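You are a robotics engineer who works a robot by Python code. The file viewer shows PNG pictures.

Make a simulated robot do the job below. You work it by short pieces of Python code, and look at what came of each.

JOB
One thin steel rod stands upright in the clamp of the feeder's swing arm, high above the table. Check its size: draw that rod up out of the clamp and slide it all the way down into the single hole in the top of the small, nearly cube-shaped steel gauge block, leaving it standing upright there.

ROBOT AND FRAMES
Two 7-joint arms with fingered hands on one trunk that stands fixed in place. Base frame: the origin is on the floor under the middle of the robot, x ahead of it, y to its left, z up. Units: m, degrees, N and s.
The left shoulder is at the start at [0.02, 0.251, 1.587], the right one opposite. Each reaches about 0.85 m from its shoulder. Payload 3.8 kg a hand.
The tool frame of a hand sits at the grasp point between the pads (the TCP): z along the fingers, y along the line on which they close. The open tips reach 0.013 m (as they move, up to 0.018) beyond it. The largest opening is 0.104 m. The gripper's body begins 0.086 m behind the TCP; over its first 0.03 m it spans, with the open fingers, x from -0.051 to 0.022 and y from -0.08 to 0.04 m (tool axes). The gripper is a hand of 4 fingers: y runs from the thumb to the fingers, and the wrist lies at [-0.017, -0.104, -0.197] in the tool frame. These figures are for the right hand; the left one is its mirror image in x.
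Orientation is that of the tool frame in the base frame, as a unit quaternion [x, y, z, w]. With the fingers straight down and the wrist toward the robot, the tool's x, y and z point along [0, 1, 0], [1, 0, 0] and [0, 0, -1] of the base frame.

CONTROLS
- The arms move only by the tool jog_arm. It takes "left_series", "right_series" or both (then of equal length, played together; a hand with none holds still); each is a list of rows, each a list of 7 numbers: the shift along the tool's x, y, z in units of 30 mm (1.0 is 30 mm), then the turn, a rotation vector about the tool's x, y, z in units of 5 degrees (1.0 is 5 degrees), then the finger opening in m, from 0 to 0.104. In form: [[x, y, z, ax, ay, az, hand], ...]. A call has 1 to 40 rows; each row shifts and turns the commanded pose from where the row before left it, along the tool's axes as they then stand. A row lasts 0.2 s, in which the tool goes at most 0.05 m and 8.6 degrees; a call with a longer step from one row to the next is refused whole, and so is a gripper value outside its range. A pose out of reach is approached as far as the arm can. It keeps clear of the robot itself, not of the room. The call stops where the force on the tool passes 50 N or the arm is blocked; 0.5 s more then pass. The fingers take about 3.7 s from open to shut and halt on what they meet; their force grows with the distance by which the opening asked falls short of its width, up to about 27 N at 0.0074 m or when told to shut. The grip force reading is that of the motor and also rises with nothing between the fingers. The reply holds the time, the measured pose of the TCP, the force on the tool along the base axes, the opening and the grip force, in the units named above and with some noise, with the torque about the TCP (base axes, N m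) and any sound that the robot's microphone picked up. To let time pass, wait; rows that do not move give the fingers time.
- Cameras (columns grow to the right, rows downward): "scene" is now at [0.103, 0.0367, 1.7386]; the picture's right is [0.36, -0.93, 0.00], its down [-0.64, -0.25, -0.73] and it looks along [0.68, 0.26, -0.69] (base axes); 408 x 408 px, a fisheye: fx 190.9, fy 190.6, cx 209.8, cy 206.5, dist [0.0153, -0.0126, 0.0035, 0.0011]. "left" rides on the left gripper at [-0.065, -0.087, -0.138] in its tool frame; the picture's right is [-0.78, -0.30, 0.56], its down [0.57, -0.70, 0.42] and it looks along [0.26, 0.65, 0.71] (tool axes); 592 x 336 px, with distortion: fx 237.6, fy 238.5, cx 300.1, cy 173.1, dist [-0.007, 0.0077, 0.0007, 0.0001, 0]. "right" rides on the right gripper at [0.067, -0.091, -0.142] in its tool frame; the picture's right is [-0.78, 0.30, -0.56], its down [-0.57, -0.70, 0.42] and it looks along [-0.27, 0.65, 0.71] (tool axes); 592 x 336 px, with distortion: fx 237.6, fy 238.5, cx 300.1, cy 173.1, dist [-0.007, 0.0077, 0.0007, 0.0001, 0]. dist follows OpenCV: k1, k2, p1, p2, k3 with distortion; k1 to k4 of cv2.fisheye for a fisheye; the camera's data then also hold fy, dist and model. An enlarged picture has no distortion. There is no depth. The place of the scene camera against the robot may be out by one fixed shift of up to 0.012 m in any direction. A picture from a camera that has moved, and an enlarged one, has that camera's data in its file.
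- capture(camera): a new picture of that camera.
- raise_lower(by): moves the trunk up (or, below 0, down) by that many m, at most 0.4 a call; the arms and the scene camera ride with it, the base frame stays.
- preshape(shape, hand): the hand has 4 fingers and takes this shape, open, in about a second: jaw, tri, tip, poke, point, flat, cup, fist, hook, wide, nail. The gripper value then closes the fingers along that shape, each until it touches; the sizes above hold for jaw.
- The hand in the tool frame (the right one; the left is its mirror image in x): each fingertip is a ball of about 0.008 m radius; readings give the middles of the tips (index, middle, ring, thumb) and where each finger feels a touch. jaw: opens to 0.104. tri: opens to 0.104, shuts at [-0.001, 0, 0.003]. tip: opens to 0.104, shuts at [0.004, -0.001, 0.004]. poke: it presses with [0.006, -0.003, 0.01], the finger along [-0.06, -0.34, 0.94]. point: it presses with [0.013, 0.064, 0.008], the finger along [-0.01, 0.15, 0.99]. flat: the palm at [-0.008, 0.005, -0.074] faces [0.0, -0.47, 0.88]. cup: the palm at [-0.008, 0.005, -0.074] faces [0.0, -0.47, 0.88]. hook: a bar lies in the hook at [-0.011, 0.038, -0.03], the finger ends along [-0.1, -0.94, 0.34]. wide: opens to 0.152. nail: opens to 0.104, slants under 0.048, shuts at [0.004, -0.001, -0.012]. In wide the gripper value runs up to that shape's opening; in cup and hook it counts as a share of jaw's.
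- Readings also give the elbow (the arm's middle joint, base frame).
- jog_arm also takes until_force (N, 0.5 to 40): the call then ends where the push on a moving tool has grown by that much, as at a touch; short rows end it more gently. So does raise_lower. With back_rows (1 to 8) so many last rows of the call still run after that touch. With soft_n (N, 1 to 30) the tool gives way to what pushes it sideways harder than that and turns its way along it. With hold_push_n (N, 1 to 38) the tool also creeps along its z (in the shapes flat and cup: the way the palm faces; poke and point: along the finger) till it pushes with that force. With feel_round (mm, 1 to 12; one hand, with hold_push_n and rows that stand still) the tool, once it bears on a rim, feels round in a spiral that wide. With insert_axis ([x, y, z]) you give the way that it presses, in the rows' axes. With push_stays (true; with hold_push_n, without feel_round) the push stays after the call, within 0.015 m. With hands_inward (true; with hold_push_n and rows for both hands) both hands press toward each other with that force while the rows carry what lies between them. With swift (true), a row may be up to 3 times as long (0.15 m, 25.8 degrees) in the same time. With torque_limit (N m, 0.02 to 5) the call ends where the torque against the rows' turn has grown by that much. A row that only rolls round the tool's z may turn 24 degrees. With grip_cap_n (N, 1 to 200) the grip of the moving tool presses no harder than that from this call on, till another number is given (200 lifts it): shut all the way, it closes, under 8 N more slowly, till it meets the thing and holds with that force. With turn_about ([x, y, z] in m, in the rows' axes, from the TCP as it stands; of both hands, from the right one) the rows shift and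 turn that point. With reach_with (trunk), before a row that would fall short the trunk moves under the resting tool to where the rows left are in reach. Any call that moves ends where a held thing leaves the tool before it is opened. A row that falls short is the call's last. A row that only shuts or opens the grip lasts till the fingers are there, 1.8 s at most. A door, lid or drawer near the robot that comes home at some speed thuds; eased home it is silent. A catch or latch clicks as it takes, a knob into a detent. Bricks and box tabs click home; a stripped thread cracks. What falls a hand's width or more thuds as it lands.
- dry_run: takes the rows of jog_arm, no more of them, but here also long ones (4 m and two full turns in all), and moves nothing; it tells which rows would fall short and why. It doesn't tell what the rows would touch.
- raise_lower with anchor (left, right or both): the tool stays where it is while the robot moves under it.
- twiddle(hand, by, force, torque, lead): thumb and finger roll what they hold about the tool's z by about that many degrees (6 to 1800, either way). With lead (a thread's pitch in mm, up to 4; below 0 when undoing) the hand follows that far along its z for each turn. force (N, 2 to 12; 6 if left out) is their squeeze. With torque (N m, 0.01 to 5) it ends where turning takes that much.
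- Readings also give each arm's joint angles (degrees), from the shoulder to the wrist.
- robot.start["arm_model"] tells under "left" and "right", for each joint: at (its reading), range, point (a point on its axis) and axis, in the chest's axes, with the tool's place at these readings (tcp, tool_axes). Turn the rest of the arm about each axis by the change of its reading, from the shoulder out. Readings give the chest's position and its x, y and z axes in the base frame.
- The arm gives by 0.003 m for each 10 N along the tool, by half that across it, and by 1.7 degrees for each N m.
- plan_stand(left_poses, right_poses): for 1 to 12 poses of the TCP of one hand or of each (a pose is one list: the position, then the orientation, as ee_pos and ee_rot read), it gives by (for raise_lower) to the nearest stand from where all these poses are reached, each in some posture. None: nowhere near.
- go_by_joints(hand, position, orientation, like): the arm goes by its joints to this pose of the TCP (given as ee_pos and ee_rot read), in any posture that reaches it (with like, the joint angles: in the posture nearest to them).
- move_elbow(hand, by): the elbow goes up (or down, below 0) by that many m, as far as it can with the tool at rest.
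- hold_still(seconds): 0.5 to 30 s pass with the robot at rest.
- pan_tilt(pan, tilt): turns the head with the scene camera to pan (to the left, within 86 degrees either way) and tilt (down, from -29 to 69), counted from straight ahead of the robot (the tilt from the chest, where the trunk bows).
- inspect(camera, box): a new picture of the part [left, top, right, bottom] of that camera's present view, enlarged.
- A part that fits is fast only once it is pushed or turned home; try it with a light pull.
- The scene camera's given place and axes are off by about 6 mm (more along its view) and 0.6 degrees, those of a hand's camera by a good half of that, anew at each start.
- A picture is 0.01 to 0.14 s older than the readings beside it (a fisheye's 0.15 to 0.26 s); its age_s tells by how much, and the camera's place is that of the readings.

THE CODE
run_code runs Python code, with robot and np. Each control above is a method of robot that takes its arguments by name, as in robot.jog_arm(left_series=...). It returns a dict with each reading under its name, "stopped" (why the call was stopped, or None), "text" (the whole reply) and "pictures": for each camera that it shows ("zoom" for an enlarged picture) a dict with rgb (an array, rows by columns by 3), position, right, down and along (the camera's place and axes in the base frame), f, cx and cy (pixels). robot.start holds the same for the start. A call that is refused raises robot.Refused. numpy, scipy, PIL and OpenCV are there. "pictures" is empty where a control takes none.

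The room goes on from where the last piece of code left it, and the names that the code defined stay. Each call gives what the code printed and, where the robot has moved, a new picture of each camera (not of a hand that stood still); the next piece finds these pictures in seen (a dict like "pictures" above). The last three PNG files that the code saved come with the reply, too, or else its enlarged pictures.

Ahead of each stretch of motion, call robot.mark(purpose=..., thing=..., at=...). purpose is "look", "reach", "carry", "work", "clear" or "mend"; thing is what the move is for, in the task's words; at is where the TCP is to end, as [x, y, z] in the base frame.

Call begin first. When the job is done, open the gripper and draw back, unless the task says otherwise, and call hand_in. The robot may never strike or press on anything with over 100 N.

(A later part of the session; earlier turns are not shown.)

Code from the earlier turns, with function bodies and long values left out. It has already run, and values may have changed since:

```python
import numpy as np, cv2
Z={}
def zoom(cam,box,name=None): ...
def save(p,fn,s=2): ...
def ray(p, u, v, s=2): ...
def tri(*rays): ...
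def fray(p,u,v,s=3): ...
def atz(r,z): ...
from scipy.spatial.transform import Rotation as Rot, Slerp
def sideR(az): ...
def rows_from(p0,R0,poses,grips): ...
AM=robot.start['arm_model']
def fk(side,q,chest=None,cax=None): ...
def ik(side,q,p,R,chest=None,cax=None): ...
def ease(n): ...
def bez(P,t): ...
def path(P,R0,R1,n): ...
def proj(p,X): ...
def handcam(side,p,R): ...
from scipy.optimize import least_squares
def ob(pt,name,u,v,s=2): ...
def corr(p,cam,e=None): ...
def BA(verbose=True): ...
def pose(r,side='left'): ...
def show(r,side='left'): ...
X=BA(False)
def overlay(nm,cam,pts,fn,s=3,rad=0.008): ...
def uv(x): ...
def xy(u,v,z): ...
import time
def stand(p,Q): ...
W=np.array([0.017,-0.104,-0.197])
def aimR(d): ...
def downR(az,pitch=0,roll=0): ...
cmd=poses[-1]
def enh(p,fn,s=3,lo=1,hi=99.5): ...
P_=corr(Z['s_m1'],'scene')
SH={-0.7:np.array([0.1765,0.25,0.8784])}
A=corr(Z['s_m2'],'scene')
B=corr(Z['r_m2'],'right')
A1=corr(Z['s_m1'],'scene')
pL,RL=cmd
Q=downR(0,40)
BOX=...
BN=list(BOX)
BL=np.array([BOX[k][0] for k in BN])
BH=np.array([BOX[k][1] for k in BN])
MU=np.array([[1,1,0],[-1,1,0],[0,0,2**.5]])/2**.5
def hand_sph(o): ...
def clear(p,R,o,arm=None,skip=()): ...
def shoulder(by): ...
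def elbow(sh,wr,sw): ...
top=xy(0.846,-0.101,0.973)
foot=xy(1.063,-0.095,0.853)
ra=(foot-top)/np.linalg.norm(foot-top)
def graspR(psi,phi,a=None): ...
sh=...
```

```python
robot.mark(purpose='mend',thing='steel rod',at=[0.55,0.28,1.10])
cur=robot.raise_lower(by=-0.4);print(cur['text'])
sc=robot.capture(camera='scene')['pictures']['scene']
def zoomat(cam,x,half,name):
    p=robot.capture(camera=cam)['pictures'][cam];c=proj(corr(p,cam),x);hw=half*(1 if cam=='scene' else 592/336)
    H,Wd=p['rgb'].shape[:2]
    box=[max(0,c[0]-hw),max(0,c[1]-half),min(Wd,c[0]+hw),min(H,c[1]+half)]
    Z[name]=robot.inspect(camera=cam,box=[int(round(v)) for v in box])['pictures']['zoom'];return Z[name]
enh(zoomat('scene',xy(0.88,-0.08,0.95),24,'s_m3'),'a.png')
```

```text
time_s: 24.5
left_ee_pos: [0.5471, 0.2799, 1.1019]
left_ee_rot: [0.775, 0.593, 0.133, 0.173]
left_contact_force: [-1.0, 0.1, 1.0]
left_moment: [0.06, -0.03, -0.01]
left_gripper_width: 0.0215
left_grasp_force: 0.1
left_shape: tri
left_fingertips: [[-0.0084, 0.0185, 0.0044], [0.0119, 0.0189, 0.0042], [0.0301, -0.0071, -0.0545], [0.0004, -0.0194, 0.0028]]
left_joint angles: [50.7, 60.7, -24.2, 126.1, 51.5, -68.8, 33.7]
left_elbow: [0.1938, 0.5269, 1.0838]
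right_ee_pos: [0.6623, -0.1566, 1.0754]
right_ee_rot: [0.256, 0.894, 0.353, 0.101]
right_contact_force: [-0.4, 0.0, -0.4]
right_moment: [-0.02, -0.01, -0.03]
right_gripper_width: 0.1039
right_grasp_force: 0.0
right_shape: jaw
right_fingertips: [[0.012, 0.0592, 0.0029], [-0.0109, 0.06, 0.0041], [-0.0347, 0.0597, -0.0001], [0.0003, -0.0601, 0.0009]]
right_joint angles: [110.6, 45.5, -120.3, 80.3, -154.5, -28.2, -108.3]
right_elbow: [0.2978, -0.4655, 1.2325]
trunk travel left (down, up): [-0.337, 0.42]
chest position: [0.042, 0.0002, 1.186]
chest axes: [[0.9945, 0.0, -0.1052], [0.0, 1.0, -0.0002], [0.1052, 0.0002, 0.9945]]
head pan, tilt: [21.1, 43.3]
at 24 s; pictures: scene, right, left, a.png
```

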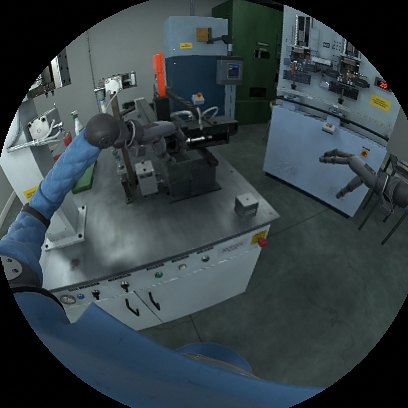

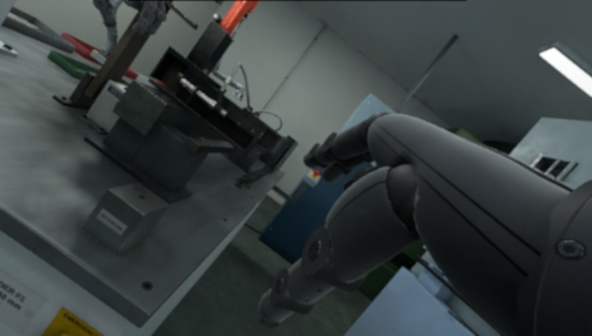

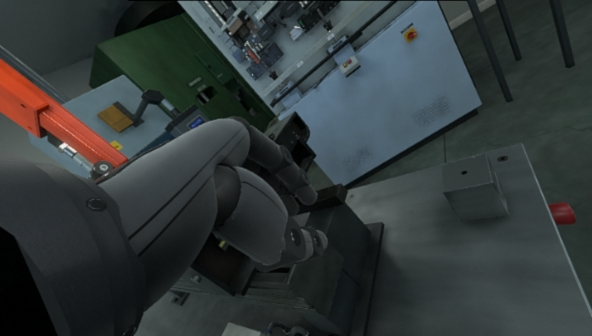

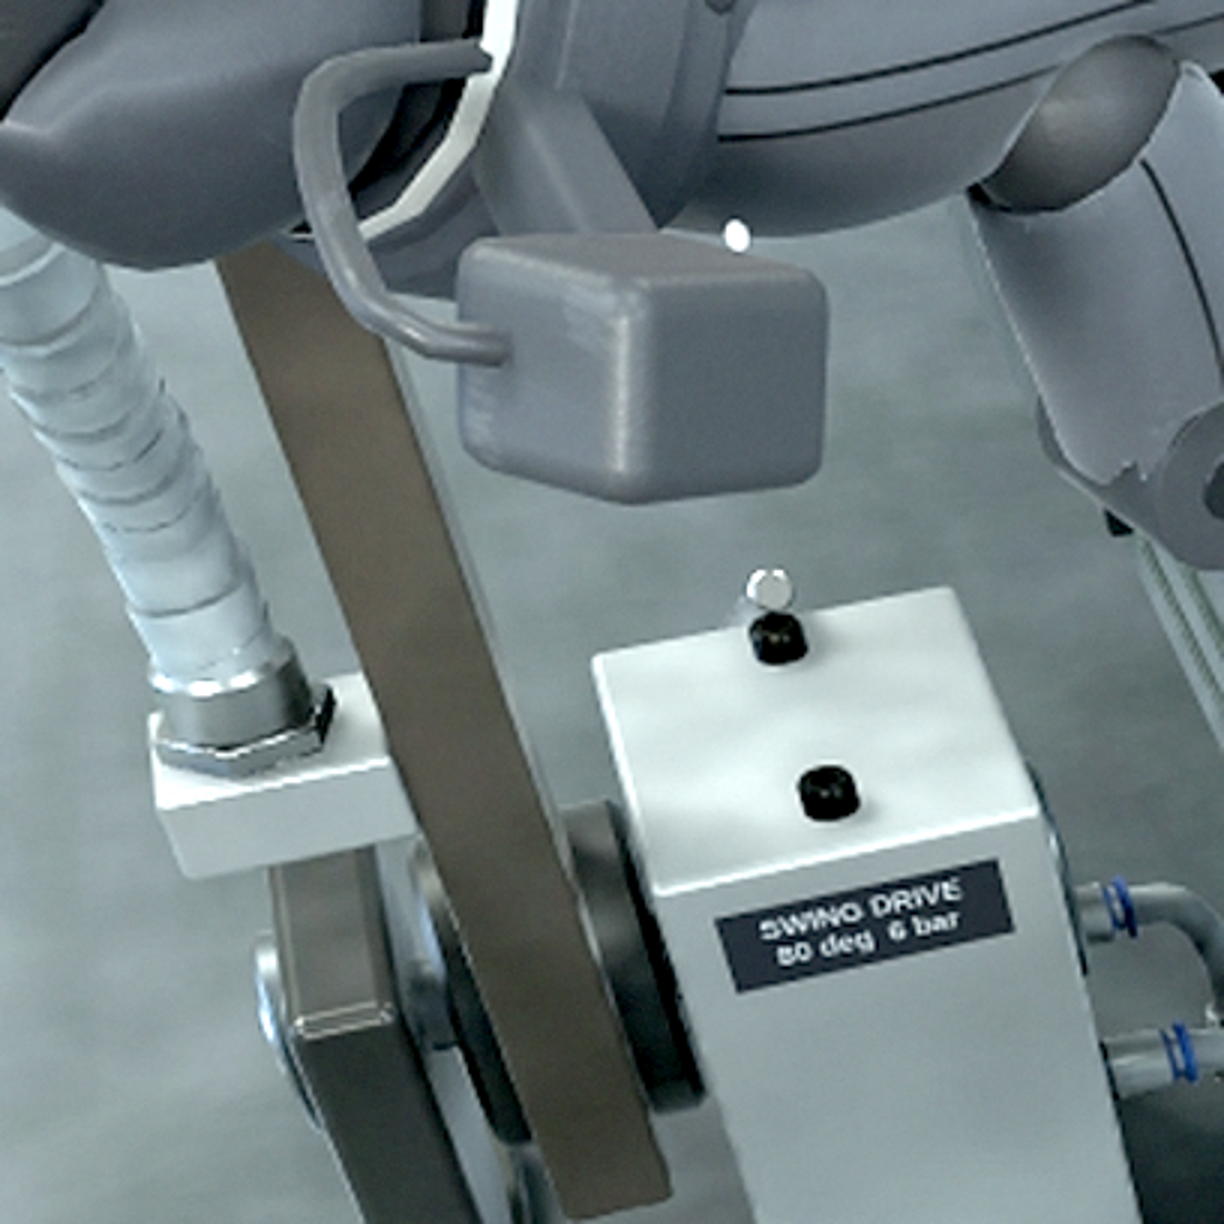

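```python
enh(zoomat('scene',X['hole']+[0.01,-0.04,-0.03],25,'s_b2'),'a.png',2)
enh(zoomat('left',X['hole']+[0.01,-0.03,-0.03],48,'l_b2'),'b.png',2)
enh(zoomat('right',X['hole']+[0.0,-0.04,-0.04],72,'r_b2'),'c.png',2)
```

```text
at 24 s; pictures: a.png, b.png, c.png
```

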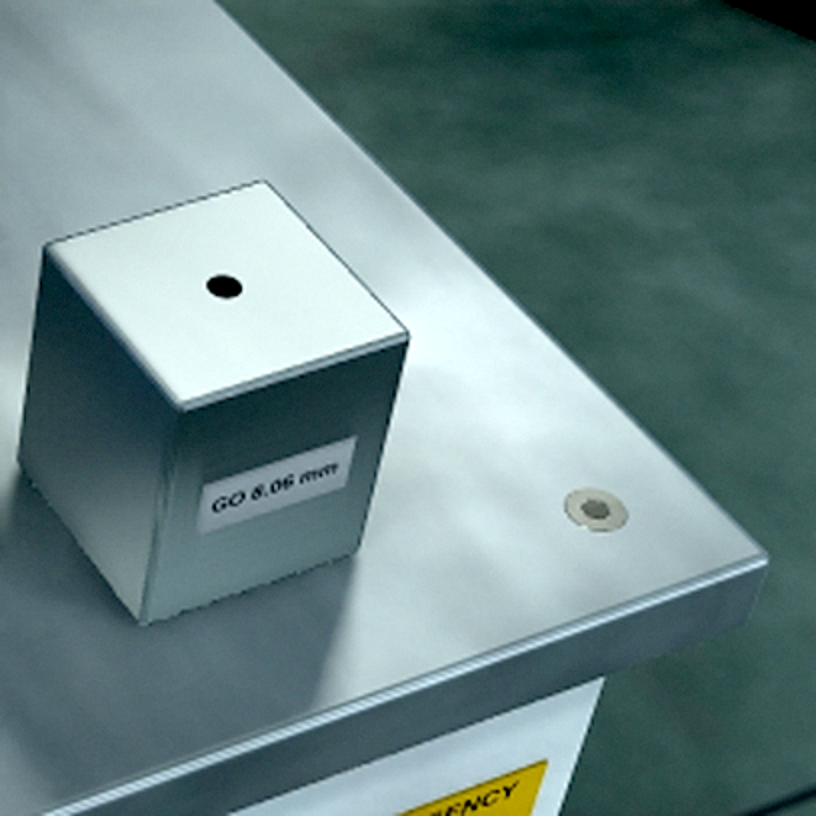

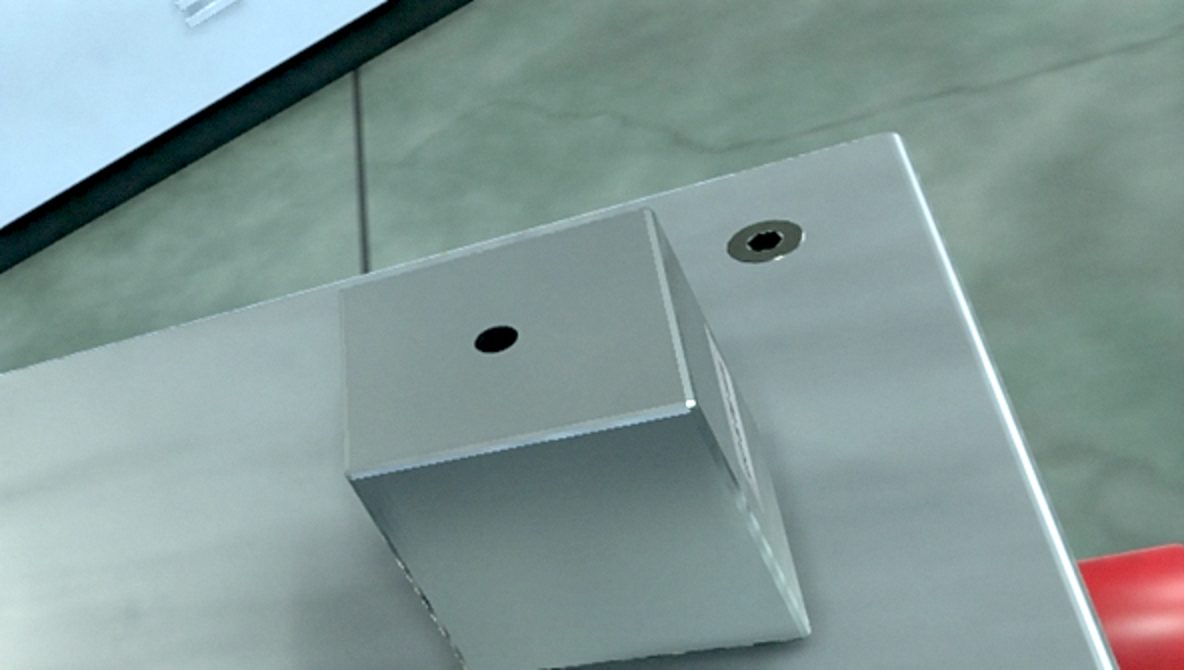

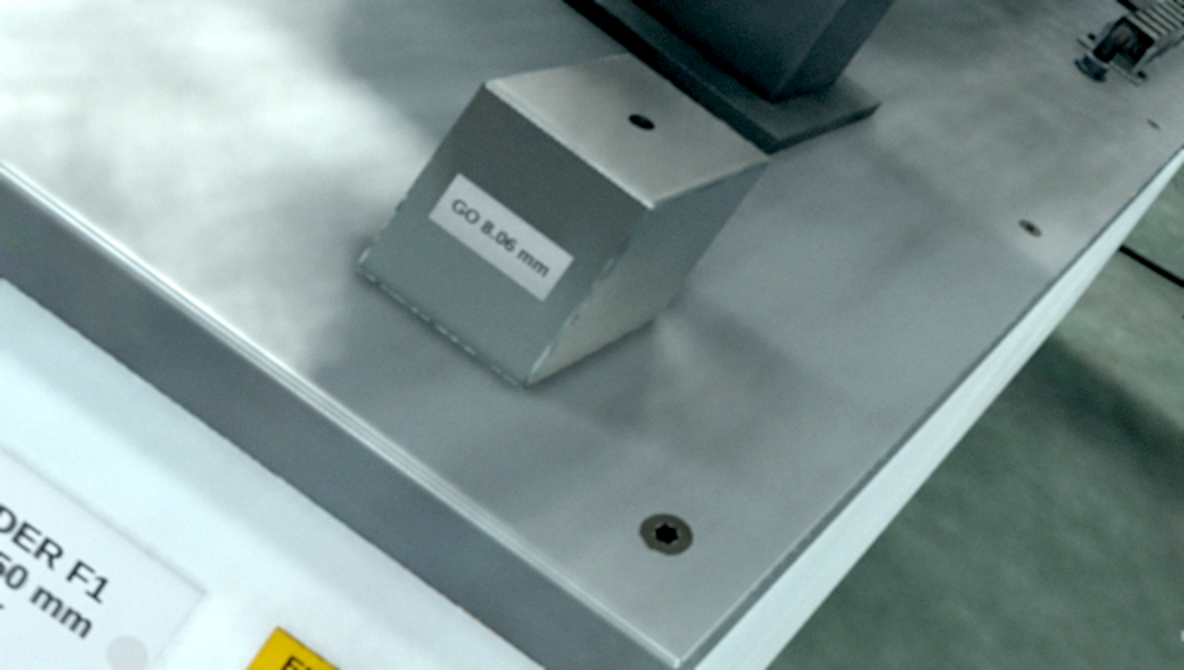

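```python
for k,a,b,c_ in [('hole',(224,286),(495.5,338.5),(641,121.5)),('screw',(596,509),(765,241),(665.5,534)),('c_farleft',(45,246),(348,476),None),('c_farright',(264,180),(340,290),(768,157)),('c_nearright',(409,336),(650,208),(650,206)),('c_nearleft',(182,409),(691,404),(486,84)),('b_nearleft',(143,626),(809,635),(357,271)),('tablecorner',(768,556),(897,132),(677,664))]:
    ob(k,'s_b2',*a);ob(k,'l_b2',*b)
    if c_:ob(k,'r_b2',*c_)
ob('ts2','r_b2',1030,228)
for k,a,b in [('dFL',(505,767),(592,659)),('dFR',(793,683),(951,587)),('dNL',(592,1046),(657,894)),('dNR',(893,950),(1039,812)),('ds1',(659,750),(776,627)),('ds2',(724,935),(827,782)),('end1',(656,716),(769,590))]:
    ob(k,'s_m2',*a,3);ob(k,'s_m3',*b,3)
ob('dFL','r_m2',809,526,3);ob('dNL','r_m2',358,613,3);ob('ds2','r_m2',590,667,3);ob('ds1','r_rod',187,355);ob('ds2','r_rod',191,443);ob('ds1','l_car',412,627);ob('ds2','l_car',483,643)
ob('dFL','r_rod',101,334);ob('dNL','r_rod',104,469);ob('dFR','r_rod',273,352)
X=BA(False)
for k in ('hole','screw','ts2','dFL','dFR','dNL','dNR','ds1','ds2','end1','rodtop','seat'):print(k,(MU@X[k]).round(4))
tz=X['screw'][2]
foot=atz(ray(corr(Z['s_m2'],'scene'),514,500,3),tz+0.0035);top=X['end1'];print(uv(foot),np.linalg.norm(foot-top),(proj(corr(Z['s_m3'],'scene'),foot)+.5)*3)
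```

```text
scene [  8.1   3.3 -11. ] [ 0.55 -0.21 -0.34]
left [ -3.8   0.9 -14.3] [ 0.2   0.19 -0.33]
right [-1.9  7.7  1.3] [ 0.46 -0.47  0.02]
rms 0.8797689919592562 [('cC', 'r_rod2', np.float64(1.9)), ('pin', 'r_rod2', np.float64(2.1)), ('mid1', 's_pre', np.float64(2.0)), ('silver', 'l_pre', np.float64(2.0)), ('silver', 'r_pre', np.float64(2.3))]
hole [0.6531 0.0833 0.9173] [0.7 0.7 0.9]
rodtop [0.6708 0.53   1.4516] [0.8 1.  0.5]
seat [0.671  0.5299 1.2057] [0.9 1.1 1.1]
hole [ 0.5207 -0.4029  0.9173]
screw [ 0.48   -0.4932  0.8479]
ts2 [ 0.7879 -0.4917  0.8489]
dFL [ 0.8541 -0.0666  0.9633]
dFR [ 0.8556 -0.1347  0.9628]
dNL [ 0.7643 -0.0673  0.9635]
dNR [ 0.766  -0.1343  0.9627]
ds1 [ 0.841  -0.1001  0.9689]
ds2 [ 0.7799 -0.1001  0.9694]
end1 [ 0.8441 -0.1012  0.9755]
rodtop [ 0.8491 -0.0995  1.4516]
seat [ 0.8491 -0.0998  1.2057]
[ 1.064 -0.093  0.851] 0.25256932272658983 [731.87336419 647.13420354]
at 24 s; pictures: none, as the robot has not moved
```

```python
robot.mark(purpose='mend',thing='steel rod',at=[0.547,0.28,1.102])
robot.pan_tilt(pan=30,tilt=10)
cur=robot.raise_lower(by=-0.25,anchor='both');print(cur['text'])
print(uv(cur['left_elbow']))
enh(zoomat('scene',xy(0.85,0,1.0),60,'s_m4'),'a.png')
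```

```text
time_s: 29.8
left_ee_pos: [0.5474, 0.2793, 1.1009]
left_ee_rot: [0.775, 0.593, 0.133, 0.173]
left_contact_force: [-0.4, -0.7, 0.3]
left_moment: [-0.02, 0.0, -0.01]
left_gripper_width: 0.0215
left_grasp_force: 0.1
left_shape: tri
left_fingertips: [[-0.0084, 0.0185, 0.0044], [0.0119, 0.0189, 0.0042], [0.0301, -0.0071, -0.0545], [0.0004, -0.0194, 0.0028]]
left_joint angles: [105.6, 50.5, -21.6, 117.5, 72.1, -104.7, 34.2]
left_elbow: [0.3533, 0.4935, 0.9796]
right_ee_pos: [0.6616, -0.1563, 1.0751]
right_ee_rot: [0.256, 0.894, 0.353, 0.101]
right_contact_force: [-0.3, -0.7, 0.5]
right_moment: [-0.01, -0.01, 0.01]
right_gripper_width: 0.1039
right_grasp_force: 0.2
right_shape: jaw
right_fingertips: [[0.012, 0.0592, 0.0029], [-0.0109, 0.06, 0.0041], [-0.0347, 0.0597, -0.0001], [0.0003, -0.0601, 0.0009]]
right_joint angles: [163.9, 47.1, -137.1, 93.1, -162.8, -28.7, -76.1]
right_elbow: [0.2861, -0.4718, 1.1414]
right hand out of reach, approached as far as the arm can: row 1
trunk travel left (down, up): [-0.117, 0.639]
chest position: [0.1247, 0.0002, 0.9683]
chest axes: [[0.9471, -0.0001, -0.3209], [0.0, 1.0, -0.0001], [0.3209, 0.0001, 0.9471]]
head pan, tilt: [30.1, 9.9]
[0.599 0.099 0.98 ]
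at 30 s; pictures: scene, a.png
```

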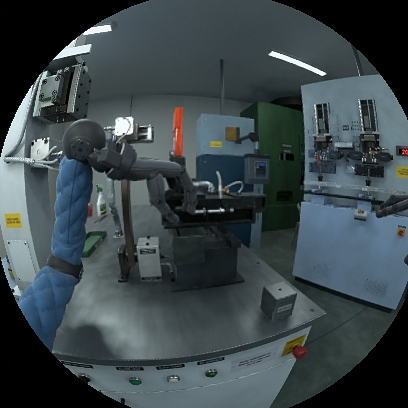

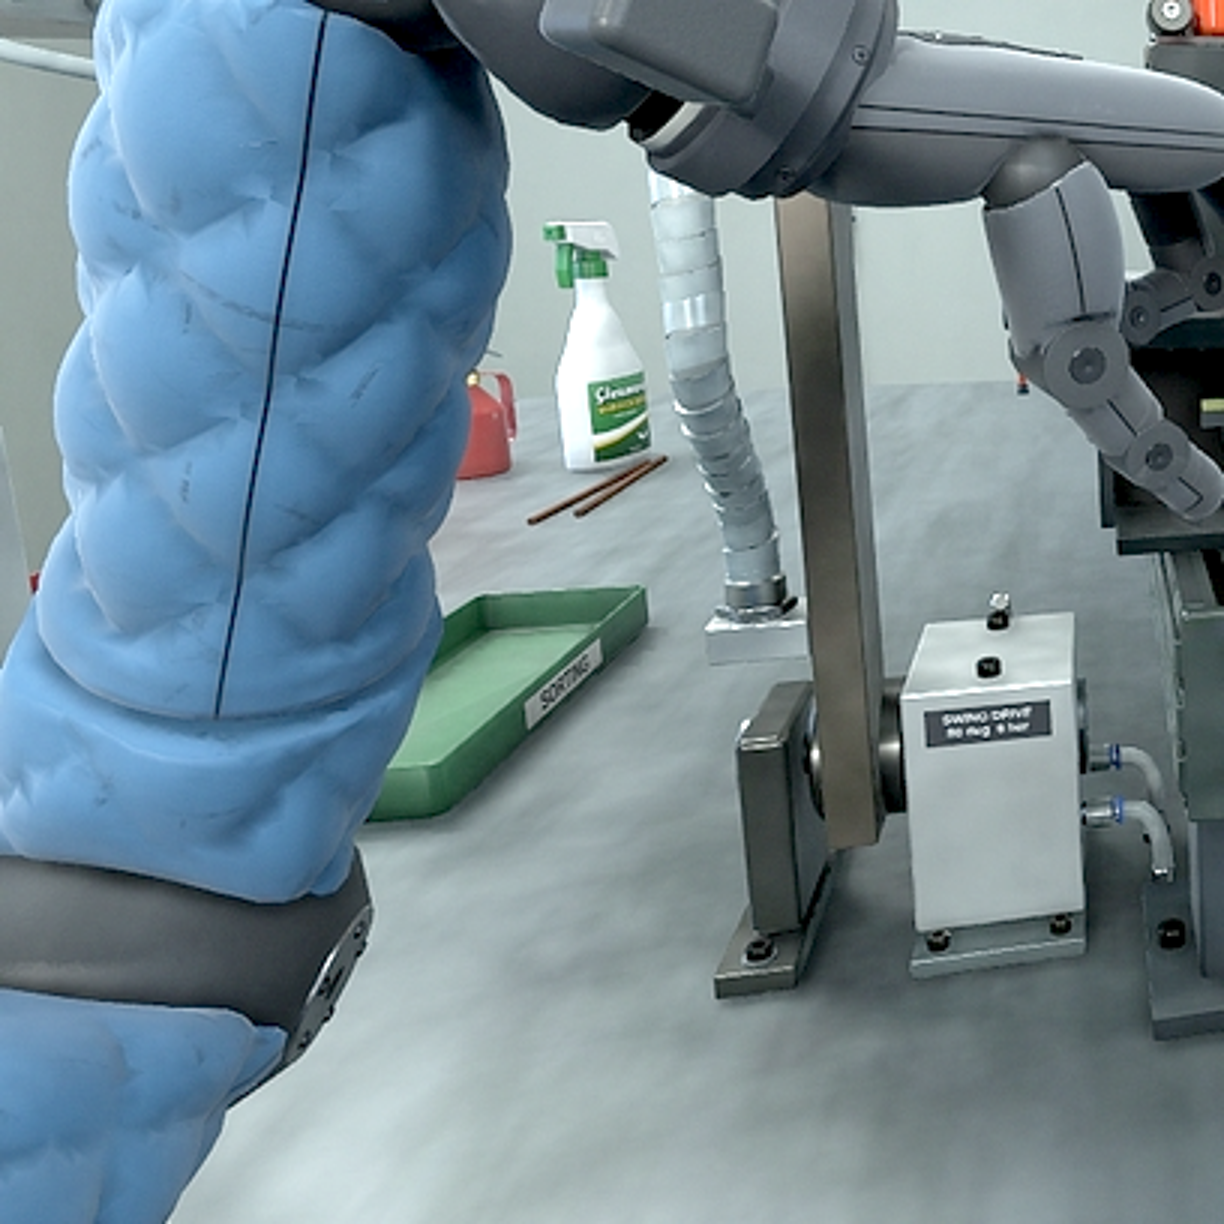

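```python
CH,CA=cur['chest position'],cur['chest axes'];q0=np.array(cur['left_joint angles'])
p_,R_,pts=fk('left',q0,CH,CA);print(p_-cur['left_ee_pos'],uv(pts[1]),uv(pts[3]),uv(pts[5]));sh=pts[1]
ra=(foot-top)/np.linalg.norm(foot-top)
for phi in (5,10,15,20):
    for s_ in (0.06,0.07,0.08,0.09):
        out=[]
        for psi in (20,25,30,35,40):
            R=graspR(psi,phi);p=top+s_*ra-R.apply([0,0,0.003]);wr=p+R.apply(W);L=np.linalg.norm(wr-sh)
            c=clear(p,R,0.045,(sh,elbow(sh,wr,50),wr));out.append('%d:%.3f %.3f %s-%s'%(psi,L,*c))
        print(phi,s_,out)
```

```text
[-0.00265701 -0.00230764  0.00368742] [0.275 0.076 0.964] [0.598 0.096 0.981] [ 0.507 -0.027  1.238]
5 0.06 ['20:0.601 0.007 h12-drive', '25:0.610 0.010 h12-drive', '30:0.619 0.012 h11-drive', '35:0.628 0.014 h11-drive', '40:0.638 0.015 h11-drive']
5 0.07 ['20:0.610 0.015 h12-drive', '25:0.618 0.018 h12-drive', '30:0.628 0.021 h11-drive', '35:0.637 0.022 h11-drive', '40:0.647 0.024 h11-drive']
5 0.08 ['20:0.619 0.021 h17-table', '25:0.627 0.026 h12-drive', '30:0.636 0.029 h12-drive', '35:0.646 0.031 h11-drive', '40:0.655 0.033 h11-drive']
5 0.09 ['20:0.628 0.016 h17-table', '25:0.636 0.021 h17-tray', '30:0.645 0.031 h17-tray', '35:0.654 0.040 h11-drive', '40:0.664 0.040 h0-rail']
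10 0.06 ['20:0.585 0.004 h12-drive', '25:0.594 0.007 h12-drive', '30:0.603 0.010 h12-drive', '35:0.613 0.012 h11-drive', '40:0.623 0.014 h11-drive']
10 0.07 ['20:0.594 0.011 h12-drive', '25:0.603 0.015 h12-drive', '30:0.612 0.018 h12-drive', '35:0.622 0.021 h12-drive', '40:0.631 0.022 h11-drive']
10 0.08 ['20:0.603 0.020 h12-drive', '25:0.612 0.023 h12-drive', '30:0.621 0.026 h12-drive', '35:0.630 0.029 h12-drive', '40:0.640 0.031 h11-drive']
10 0.09 ['20:0.612 0.025 h17-table', '25:0.621 0.031 h12-drive', '30:0.630 0.034 h12-drive', '35:0.639 0.037 h12-drive', '40:0.649 0.039 h0-rail']
15 0.06 ['20:0.569 -0.000 h13-bear', '25:0.578 0.004 h13-bear', '30:0.587 0.007 h12-drive', '35:0.597 0.010 h12-drive', '40:0.608 0.012 h11-drive']
15 0.07 ['20:0.578 0.008 h12-drive', '25:0.587 0.011 h12-drive', '30:0.596 0.014 h12-drive', '35:0.606 0.017 h12-drive', '40:0.616 0.020 h12-drive']
15 0.08 ['20:0.587 0.016 h12-drive', '25:0.596 0.019 h12-drive', '30:0.605 0.022 h12-drive', '35:0.614 0.025 h12-drive', '40:0.624 0.028 h12-drive']
15 0.09 ['20:0.596 0.024 h12-drive', '25:0.605 0.027 h12-drive', '30:0.614 0.030 h12-drive', '35:0.623 0.033 h12-drive', '40:0.633 0.036 h12-drive']
20 0.06 ['20:0.553 -0.006 h13-bear', '25:0.562 -0.002 h13-bear', '30:0.572 0.003 h12-drive', '35:0.582 0.006 h12-drive', '40:0.592 0.009 h12-drive']
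20 0.07 ['20:0.562 0.002 h13-bear', '25:0.571 0.006 h13-bear', '30:0.580 0.011 h12-drive', '35:0.590 0.013 h12-drive', '40:0.600 0.016 h12-drive']
20 0.08 ['20:0.571 0.009 h15-bear', '25:0.580 0.015 h13-bear', '30:0.589 0.018 h13-bear', '35:0.599 0.021 h12-drive', '40:0.609 0.024 h12-drive']
20 0.09 ['20:0.580 0.016 h15-bear', '25:0.588 0.022 h15-bear', '30:0.598 0.026 h18-brk', '35:0.607 0.027 h18-brk', '40:0.617 0.028 h18-brk']
at 30 s; pictures: none, as the robot has not moved
```

```python
from scipy.interpolate import PchipInterpolator
from scipy.spatial.transform import RotationSpline
Rg=graspR(28,15);pg=top+0.08*ra-Rg.apply([0,0,0.003])
ppre=pg-Rg.apply([0,0,0.045])-0.008*ra
def wpath(wps,step=0.02,astep=5.0,ref=W):
    ws=np.array([w for w,R in wps]);Rs=Rot.concatenate([R for w,R in wps])
    d=[max(np.linalg.norm(ws[i+1]-ws[i])/step,np.linalg.norm(ws[i+1]-Rs[i+1].apply(ref)-ws[i]+Rs[i].apply(ref))/step,np.degrees((Rs[i].inv()*Rs[i+1]).magnitude())/astep) for i in range(len(ws)-1)]
    t=np.r_[0,np.cumsum(d)];n=int(np.ceil(t[-1]));f=PchipInterpolator(t,ws);g=RotationSpline(t,Rs)
    return [(f(s)-g(s).apply(ref),g(s)) for s in np.clip(ease(n),0,1)*t[-1]]
def sim(q,poses,o,every=1,extra=None):
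    worst=(9,)
    for i,(p,R) in enumerate(poses):
        q,e=ik('left',q,p+FKOFF,R,CH,CA);pts=[x-FKOFF for x in fk('left',q,CH,CA)[2]];c=clear(p,R,o,(pts[1],pts[3],pts[5]));worst=min(worst,c)
        if every and (i%every==0 or i==len(poses)-1):print(i,uv(p),q.round(0),'elb',uv(pts[3]),'wr',uv(pts[5]),c,round(e,3),extra(p,R) if extra else '')
    return q,worst
FKOFF=p_-np.array(cur['left_ee_pos'])
def swivel_to(q,p,R,dz):
    z0=fk('left',q,CH,CA)[2][3][2];rg=np.array(AM['left']['range'])
    for f in np.linspace(0.1,1,10):
        def r_(x):
            a,b,pts=fk('left',x,CH,CA);return np.r_[a-p-FKOFF,0.3*(b*R.inv()).as_rotvec(),pts[3][2]-z0-f*dz]
        q=least_squares(r_,q,bounds=(rg[:,0],rg[:,1])).x
    return q
pL,RL=pose(cur)
wps=[(pL+RL.apply(W),RL),(xy(0.55,0.075,1.16),downR(28,30)),(xy(0.66,0.105,1.09),downR(38,36)),(xy(0.78,0.115,1.05),downR(33,40))]
poses1=wpath(wps)
wps2=[wps[-1],(xy(0.85,0.135,1.01),Slerp([0,1],Rot.concatenate([wps[-1][1],Rg]))(0.5)),(ppre+Rg.apply(W),Rg)]
poses2=wpath(wps2,0.015,4)
for dz in (0,0.05,0.1,0.15,0.2):
    q=swivel_to(q0,pL,RL,dz) if dz else q0
    qe,w=sim(q,poses1+poses2+[(pg,Rg)],0.045,0);print(dz,q.round(),uv(fk('left',q,CH,CA)[2][3]),qe.round(),w)
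q=swivel_to(q0,pL,RL,0.15);print(len(poses1),len(poses2));sim(q,poses1+poses2+[(pg,Rg)],0.045,2)
c=handcam('left',*poses1[-1]);print([proj(c,x).round() for x in (top,top+0.08*ra,foot)])
c=handcam('left',*poses2[-1]);print([proj(c,x).round() for x in (top,top+0.08*ra,foot)])
```

```text
0 [ 106.   50.  -22.  118.   72. -105.   34.] [0.598 0.096 0.981] [ 75.  60. -16.  44. 130. -61. -52.] (-0.028, 'fo3', 'col')
0.05 [127.  66. -53. 117.  83. -85.  38.] [0.576 0.178 1.031] [ 88.  68. -54.  44. 161. -55. -62.] (-0.029, 'fo3', 'col')
0.1 [ 166.   69. -100.  117.   92.  -69.   39.] [0.538 0.226 1.081] [ 91.  69. -58.  44. 164. -55. -63.] (-0.03, 'fo3', 'col')
0.15 [ 170.   64. -105.  114.   94.  -69.   40.] [0.533 0.211 1.108] [ 91.  69. -58.  44. 164. -55. -63.] (-0.03, 'fo3', 'col')
0.2 [ 170.   59. -105.  110.   95.  -71.   41.] [0.529 0.19  1.13 ] [ 91.  69. -58.  44. 164. -55. -63.] (-0.03, 'fo3', 'col')
27 16
0 [ 0.589 -0.182  1.099] [ 170.   70. -104.  118.   91.  -69.   40.] elb [0.537 0.233 1.077] wr [ 0.509 -0.021  1.232] (0.052, 'fo4', 'lowcyl') 0.0 
2 [ 0.601 -0.161  1.094] [ 170.   73. -103.  121.   88.  -73.   43.] elb [0.536 0.243 1.064] wr [ 0.506 -0.007  1.226] (0.056, 'fo5', 'lowcyl') 0.0 
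4 [ 0.619 -0.134  1.087] [ 170.   77. -102.  123.   83.  -78.   46.] elb [0.535 0.254 1.048] wr [0.506 0.009 1.217] (0.059, 'fo5', 'lowcyl') 0.0 
6 [ 0.642 -0.103  1.078] [ 170.   81. -102.  125.   78.  -82.   48.] elb [0.532 0.266 1.029] wr [0.511 0.025 1.205] (0.045, 'h5', 'car') 0.0 
8 [ 0.67  -0.067  1.066] [ 170.   85. -102.  126.   72.  -87.   49.] elb [0.527 0.278 1.008] wr [0.521 0.042 1.191] (0.01, 'h9', 'hose') 0.0 
10 [ 0.699 -0.03   1.053] [ 170.   90. -103.  126.   65.  -89.   49.] elb [0.522 0.289 0.985] wr [0.535 0.059 1.175] (-0.013, 'h6', 'hose') 0.0 
12 [0.728 0.007 1.04 ] [ 169.   94. -104.  126.   58.  -90.   48.] elb [0.514 0.299 0.961] wr [0.551 0.076 1.158] (-0.015, 'h3', 'hose') 0.0 
14 [0.764 0.035 1.025] [ 167.   98. -106.  123.   50.  -87.   46.] elb [0.506 0.306 0.943] wr [0.579 0.089 1.136] (0.006, 'h1', 'hose') 0.0 
16 [0.808 0.053 1.007] [ 164.  100. -109.  118.   44.  -79.   46.] elb [0.502 0.309 0.934] wr [0.616 0.097 1.112] (0.028, 'h3', 'hose') 0.0 
18 [0.851 0.063 0.993] [ 162.   99. -112.  111.   40.  -71.   46.] elb [0.503 0.308 0.934] wr [0.655 0.104 1.092] (0.013, 'h18', 'hose') 0.0 
20 [0.888 0.065 0.983] [ 161.   97. -115.  104.   39.  -62.   46.] elb [0.508 0.304 0.941] wr [0.69  0.109 1.077] (-0.005, 'h18', 'hose') 0.0 
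22 [0.923 0.063 0.975] [ 159.   94. -119.   96.   40.  -52.   46.] elb [0.516 0.296 0.953] wr [0.725 0.112 1.065] (-0.016, 'fo4', 'col') 0.0 
24 [0.954 0.059 0.97 ] [ 157.   90. -121.   88.   42.  -44.   46.] elb [0.526 0.285 0.968] wr [0.756 0.114 1.056] (-0.019, 'fo4', 'col') 0.0 
26 [0.978 0.055 0.966] [ 155.   87. -123.   81.   44.  -37.   46.] elb [0.535 0.273 0.981] wr [0.78  0.115 1.049] (-0.027, 'fo3', 'col') 0.0 
28 [0.988 0.038 0.96 ] [ 153.   84. -125.   76.   53.  -29.   42.] elb [0.541 0.264 0.988] wr [0.796 0.118 1.042] (-0.03, 'fo3', 'col') 0.0 
30 [0.997 0.016 0.954] [ 151.   81. -127.   69.   74.  -19.   26.] elb [0.549 0.251 0.997] wr [0.816 0.122 1.032] (-0.024, 'fo3', 'col') 0.0 
32 [ 0.999 -0.009  0.95 ] [ 142.   78. -121.   62.  121.  -16.  -16.] elb [0.558 0.236 0.997] wr [0.836 0.127 1.02 ] (-0.026, 'fo2', 'col') 0.0 
34 [ 0.989 -0.029  0.949] [ 126.   77. -104.   56.  149.  -24.  -45.] elb [0.566 0.225 0.984] wr [0.85  0.135 1.009] (-0.024, 'fo2', 'col') 0.0 
36 [ 0.969 -0.044  0.951] [119.  76. -97.  51. 163. -34. -57.] elb [0.569 0.218 0.977] wr [0.858 0.143 1.   ] (-0.022, 'fo2', 'col') 0.0 
38 [ 0.947 -0.053  0.955] [107.  75. -79.  48. 164. -44. -60.] elb [0.572 0.213 0.962] wr [0.864 0.151 0.991] (-0.019, 'fo2', 'col') 0.0 
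40 [ 0.924 -0.057  0.961] [ 99.  74. -67.  47. 164. -52. -60.] elb [0.573 0.21  0.952] wr [0.866 0.157 0.985] (-0.019, 'fo2', 'col') 0.0 
42 [ 0.905 -0.058  0.965] [ 93.  74. -60.  46. 164. -57. -60.] elb [0.573 0.211 0.945] wr [0.866 0.161 0.981] (-0.02, 'fo2', 'col') 0.0 
43 [ 0.914 -0.096  0.938] [ 91.  69. -58.  44. 164. -55. -63.] elb [0.582 0.185 0.932] wr [0.874 0.123 0.954] (0.004, 'fo1', 'col') 0.0 
[array([1367., -266.]), array([634., 107.]), array([469., 192.])]
[array([399., 183.]), array([327., 242.]), array([232., 320.])]
at 30 s; pictures: none, as the robot has not moved
```

```python
enh(zoomat('scene',xy(0.66,0.15,1.25),32,'s_lc'),'a.png')
enh(zoomat('scene',xy(0.75,-0.02,1.2),40,'s_hs'),'b.png')
```

```text
at 30 s; pictures: a.png, b.png
```

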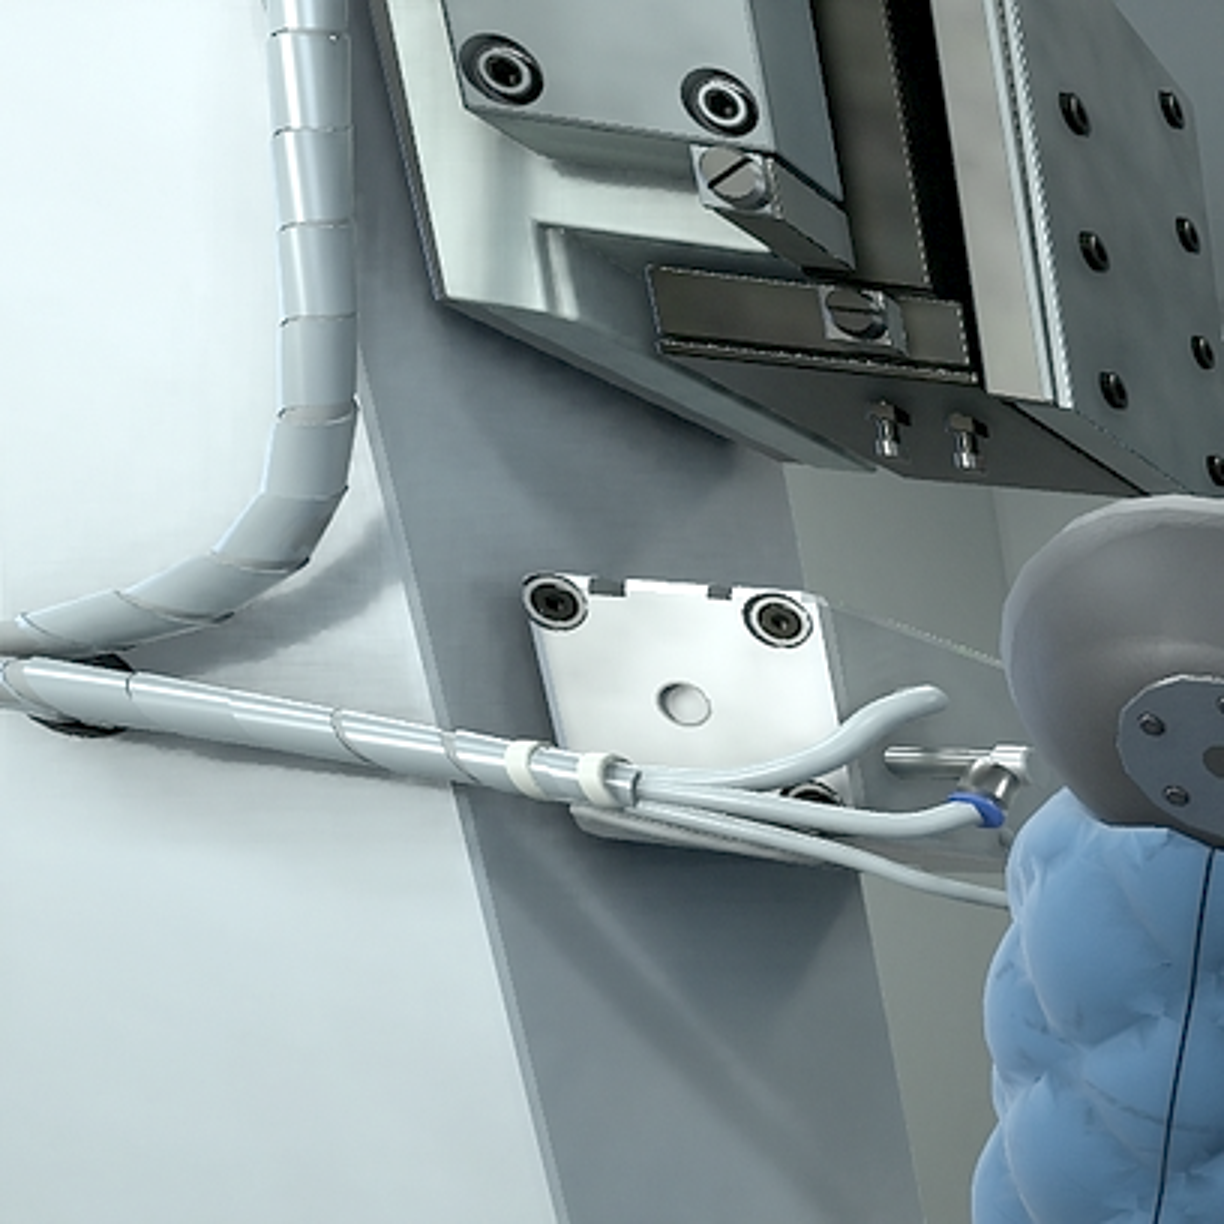

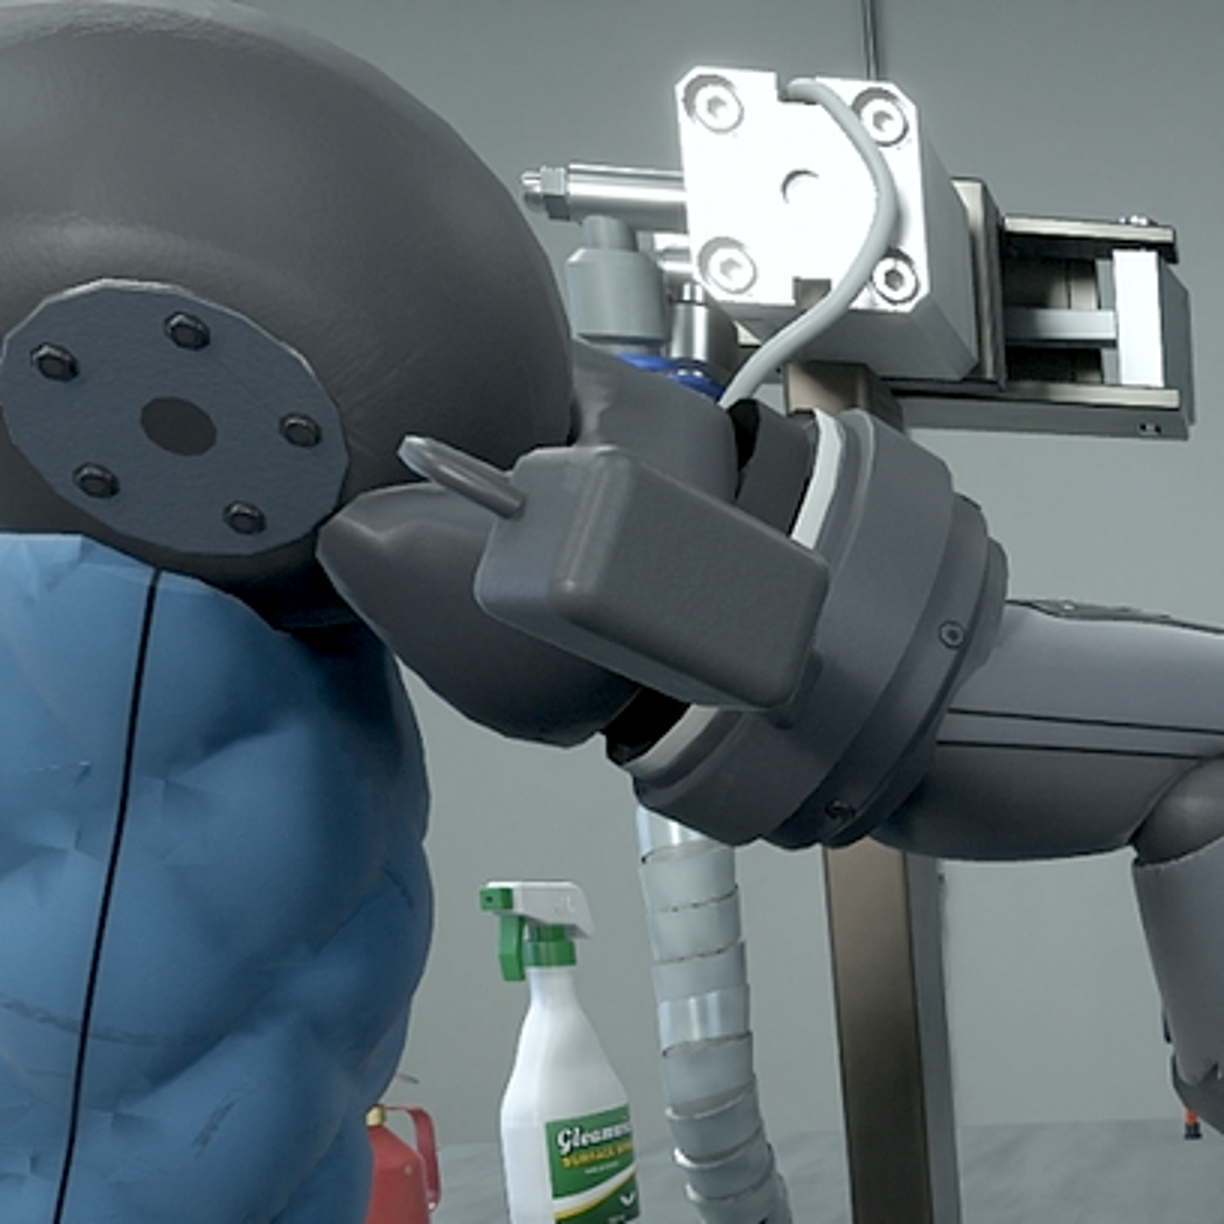

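```python
A=corr(Z['s_press'],'scene');B=corr(Z['s_lc'],'scene')
for n_,a,b in [('cylc',(757,951),(683,703)),('tie2',(780,1052),(600,775)),('tie1',(728,1062),(522,768)),('fit',(1001,878),(1030,763)),('blue',(992,938),(978,812)),('grom',(365,1098),(75,695))]:
    x,e=tri(ray(A,*a,3),ray(B,*b,3));print(n_,uv(x),e)
def atu(r,u):
    o,d=r;o=MU@o;d=MU@d;return (o+d*(u-o[0])/d[0]).round(3)
print('col edge',atu(ray(B,440,728,3),0.655),atu(ray(B,555,1200,3),0.655),atu(ray(A,820,1220,3),0.655),atu(ray(B,920,1200,3),0.785))
M4=corr(Z['s_m4'],'scene');print('hose left',atu(ray(M4,650,180,3),0.735),atu(ray(M4,680,420,3),0.74),'brk',atu(ray(M4,706,630,3),0.765),'foot',atu(ray(M4,715,990,3),0.76))
# fast kinematics
mL=AM['left'];PT=np.array(mL['point']);AX=np.array(mL['axis']);AX/=np.linalg.norm(AX,axis=1)[:,None];AT=np.radians(mL['at']);RG=np.radians(mL['range'])
KS=[np.array([[0,-a[2],a[1]],[a[2],0,-a[0]],[-a[1],a[0],0]]) for a in AX];KK=[k@k for k in KS];I3=np.eye(3);TC=np.array(mL['tcp']);TA=Rot.from_matrix(np.array(mL['tool_axes']).T).as_matrix()
def ffk(q):
    R=CAm;t=np.array(CH)-FKOFF;P=np.empty((7,3));A_=np.empty((7,3))
    for i in range(7):
        P[i]=R@PT[i]+t;A_[i]=R@AX[i];d=q[i]-AT[i];R=R@(I3+np.sin(d)*KS[i]+(1-np.cos(d))*KK[i]);t=P[i]-R@PT[i]
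    return R@TC+t,R@TA,P,A_
CAm=Rot.from_matrix(np.array(CA).T).as_matrix()
def fik(q,p,Rm,it=4):
    for _ in range(it):
        p0,R0,P,A_=ffk(q);D=Rm@R0.T;e=np.r_[p-p0,0.15*np.array([D[2,1]-D[1,2],D[0,2]-D[2,0],D[1,0]-D[0,1]])]
        if e@e<1e-8:break
        J=np.r_[np.cross(A_,p0-P).T,0.3*A_.T];q=np.clip(q+J.T@np.linalg.solve(J@J.T+1e-6*np.eye(6),e),RG[:,0],RG[:,1])
    return q,P,np.sqrt(e@e)
print(ffk(np.radians(q0))[0],pL)
```

```text
cylc [0.67  0.183 1.253] [0.0002, 0.0002]
tie2 [0.646 0.185 1.229] [0.0003, 0.0003]
tie1 [0.646 0.2   1.23 ] [0.0009, 0.0009]
fit [0.687 0.111 1.243] [0.0003, 0.0003]
blue [0.677 0.121 1.226] [0.0, 0.0]
grom [0.658 0.295 1.246] [0.0004, 0.0004]
col edge [0.655 0.224 1.241] [0.655 0.223 1.111] [0.655 0.21  1.136] [0.785 0.224 1.089]
hose left [ 0.735 -0.004  1.168] [ 0.74  -0.004  1.082] brk [0.765 0.    0.994] foot [0.76  0.008 0.843]
[0.54741387 0.27931132 1.10089798] [0.5474 0.2793 1.1009]
at 30 s; pictures: none, as the robot has not moved
```

```python
BOX['lowcyl']=([0.635,0.105,1.2],[0.79,0.3,1.3]);BOX['col']=([0.65,0.22,0.85],[0.8,0.36,1.75]);BOX['foot']=([0.74,-0.03,0.85],[0.88,0.008,0.86])
BN=list(BOX);BL=np.array([BOX[k][0] for k in BN]);BH=np.array([BOX[k][1] for k in BN])
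_hs=hand_sph
def hand_sph(o):
    S=_hs(o);S[17,3]=0.046;return S
TT=np.linspace(0,1,9)[:,None]
def dists(p,Rm,P,S):
    C_=np.r_[p+S[:,:3]@Rm.T,P[1]+TT*(P[3]-P[1]),P[3]+TT*(P[5]-P[3])];rad=np.r_[S[:,3],np.linspace(.055,.046,9),np.linspace(.046,.038,9)]
    U=C_@MU.T;D=np.maximum(BL[None]-U[:,None],U[:,None]-BH[None])
    return (np.linalg.norm(np.maximum(0,D),axis=2)+np.minimum(0,D.max(2))).min(1)-rad
def mkpath(wps,per):
    ws=np.array([w for w,R in wps]);Rs=Rot.concatenate([R for w,R in wps]);t=np.arange(len(wps))
    from scipy.interpolate import CubicSpline
    s=np.linspace(0,t[-1],per*t[-1]+1)[1:];w=CubicSpline(t,ws,bc_type='natural')(s);R=RotationSpline(t,Rs)(s)
    return w-R.apply(W),R
def pathres(q,ps,Rs,S,marg=0.045):
    out=[];qs=[q];Rm=Rs.as_matrix()
    for p,R in zip(ps,Rm):
        q,P,e=fik(q,p,R,3);qs.append(q)
        out+=[np.maximum(0,marg-dists(p,R,P,S))*30,np.maximum(0,np.radians(12)-np.minimum(q-RG[:,0],RG[:,1]-q))*3,[max(0,np.radians(25)-abs(q[5]))*2,e*20]]
    out.append(np.diff(qs,axis=0).ravel()*1.5);out.append(np.diff(ps,axis=0).ravel()*6)
    return np.concatenate(out)
ppre=pg-Rg.apply([0,0,0.04])-0.006*ra
init=[(xy(0.55,0.06,1.19),downR(38,30)),(xy(0.64,0.09,1.14),downR(45,36)),(xy(0.76,0.11,1.09),downR(42,40)),(xy(0.845,0.13,1.03),downR(10,50))]
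S45=hand_sph(0.05)
def build(x):
    wps=[(pL+RL.apply(W),RL)]+[(w+x[6*i:6*i+3],Rot.from_rotvec(x[6*i+3:6*i+6]*4)*R) for i,(w,R) in enumerate(init)]+[(ppre+Rg.apply(W),Rg)]
    return wps
def f_(x):
    ps,Rs=mkpath(build(x),6);return pathres(np.radians(q0),np.r_[ps,[pg]],Rot.concatenate([Rs,Rg]),S45)
t0=time.time();s=least_squares(f_,np.zeros(24),diff_step=None,x_scale=0.01,max_nfev=40);print(time.time()-t0,s.cost)
wpsA=build(s.x);ps,Rs=mkpath(wpsA,8)
print(sim(q0,list(zip(ps,Rs))+[(pg,Rg)],0.05,2))
```

```text
4.724543809890747 37.777126511119576
0 [ 0.593 -0.161  1.094] [ 105.   55.  -21.  121.   71. -108.   38.] elb [0.6   0.118 0.976] wr [ 0.501 -0.008  1.228] (0.068, 'up8', 'col') 0.0 
2 [ 0.609 -0.097  1.08 ] [ 103.   63.  -18.  127.   70. -114.   45.] elb [0.589 0.168 0.974] wr [0.484 0.028 1.216] (0.034, 'up8', 'col') 0.0 
4 [ 0.621 -0.029  1.064] [ 101.   76.  -17.  131.   72. -115.   52.] elb [0.561 0.234 0.977] wr [0.472 0.06  1.204] (0.039, 'h5', 'hose') 0.0 
6 [0.632 0.031 1.049] [  92.   95.  -15.  134.   75. -106.   57.] elb [0.497 0.313 0.995] wr [0.467 0.088 1.189] (0.034, 'h1', 'hose') 0.0 
8 [0.647 0.075 1.037] [ 95. 110. -26. 136.  74. -96.  60.] elb [0.434 0.356 1.009] wr [0.473 0.108 1.172] (0.046, 'h14', 'lowcyl') 0.0 
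10 [0.672 0.1   1.027] [ 97. 115. -35. 136.  68. -90.  61.] elb [0.409 0.369 1.008] wr [0.489 0.12  1.154] (0.054, 'h14', 'lowcyl') 0.0 
12 [0.705 0.114 1.021] [ 97. 117. -41. 134.  60. -84.  61.] elb [0.404 0.371 1.008] wr [0.514 0.125 1.137] (0.055, 'h8', 'col') 0.0 
14 [0.743 0.125 1.019] [ 95. 115. -45. 130.  51. -80.  61.] elb [0.414 0.366 1.009] wr [0.546 0.124 1.124] (0.048, 'h9', 'col') 0.0 
16 [0.784 0.14  1.023] [ 91. 111. -46. 124.  42. -80.  60.] elb [0.436 0.355 1.01 ] wr [0.582 0.118 1.117] (0.036, 'h9', 'col') 0.0 
18 [0.822 0.159 1.033] [ 87. 105. -43. 116.  33. -84.  57.] elb [0.465 0.338 1.006] wr [0.621 0.108 1.116] (0.023, 'h9', 'col') 0.0 
20 [0.862 0.172 1.046] [ 83.  98. -39. 107.  23. -86.  50.] elb [0.498 0.313 0.992] wr [0.664 0.097 1.117] (0.014, 'h18', 'hose') 0.0 
22 [0.907 0.172 1.057] [ 83.  89. -36.  97.  13. -82.  43.] elb [0.53  0.28  0.971] wr [0.709 0.088 1.115] (0.005, 'fo4', 'col') 0.0 
24 [0.964 0.152 1.059] [ 86.  80. -35.  84.   8. -71.  39.] elb [0.556 0.243 0.954] wr [0.757 0.083 1.107] (-0.002, 'fo3', 'col') 0.0 
26 [1.023 0.11  1.052] [ 89.  72. -35.  70.   8. -52.  35.] elb [0.575 0.205 0.945] wr [0.805 0.082 1.091] (0.005, 'fo2', 'col') 0.0 
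28 [1.068 0.056 1.041] [ 95.  65. -37.  53.  22. -31.  22.] elb [0.589 0.168 0.947] wr [0.849 0.086 1.072] (0.024, 'fo1', 'col') 0.0 
30 [1.085 0.003 1.026] [105.  60. -48.  34.  80. -18. -28.] elb [0.597 0.135 0.969] wr [0.882 0.093 1.051] (0.047, 'fo1', 'col') 0.0 
32 [ 1.074 -0.034  1.009] [125.  46. -22.   2. 104. -38. -93.] elb [0.589 0.08  1.054] wr [0.885 0.093 1.096] (0.04, 'fo3', 'hose') 0.14 
34 [ 1.041 -0.055  0.991] [-66.  44.  87.  79.   9.  73.  76.] elb [0.305 0.398 0.939] wr [0.59  0.488 0.939] (-0.039, 'fo7', 'rack') 0.735 
36 [ 0.995 -0.065  0.975] [-66. 117.  91.  26.  -5.  48. 107.] elb [0.595 0.146 0.977] wr [0.893 0.132 1.   ] (0.033, 'fo1', 'col') 0.002 
38 [ 0.938 -0.065  0.964] [-66. 109.  87.  40.   0.  53. 110.] elb [0.581 0.192 0.971] wr [0.877 0.149 0.985] (-0.005, 'fo2', 'col') 0.0 
40 [ 0.914 -0.096  0.938] [-66. 110.  78.  44.  12.  55. 106.] elb [0.583 0.188 0.968] wr [0.874 0.123 0.954] (0.004, 'fo2', 'col') 0.001 
(array([-66.        , 109.58130209,  78.39161742,  43.99360065,
        11.54635198,  54.51861919, 105.85387049]), (-0.039, 'fo7', 'rack'))
at 30 s; pictures: none, as the robot has not moved
```

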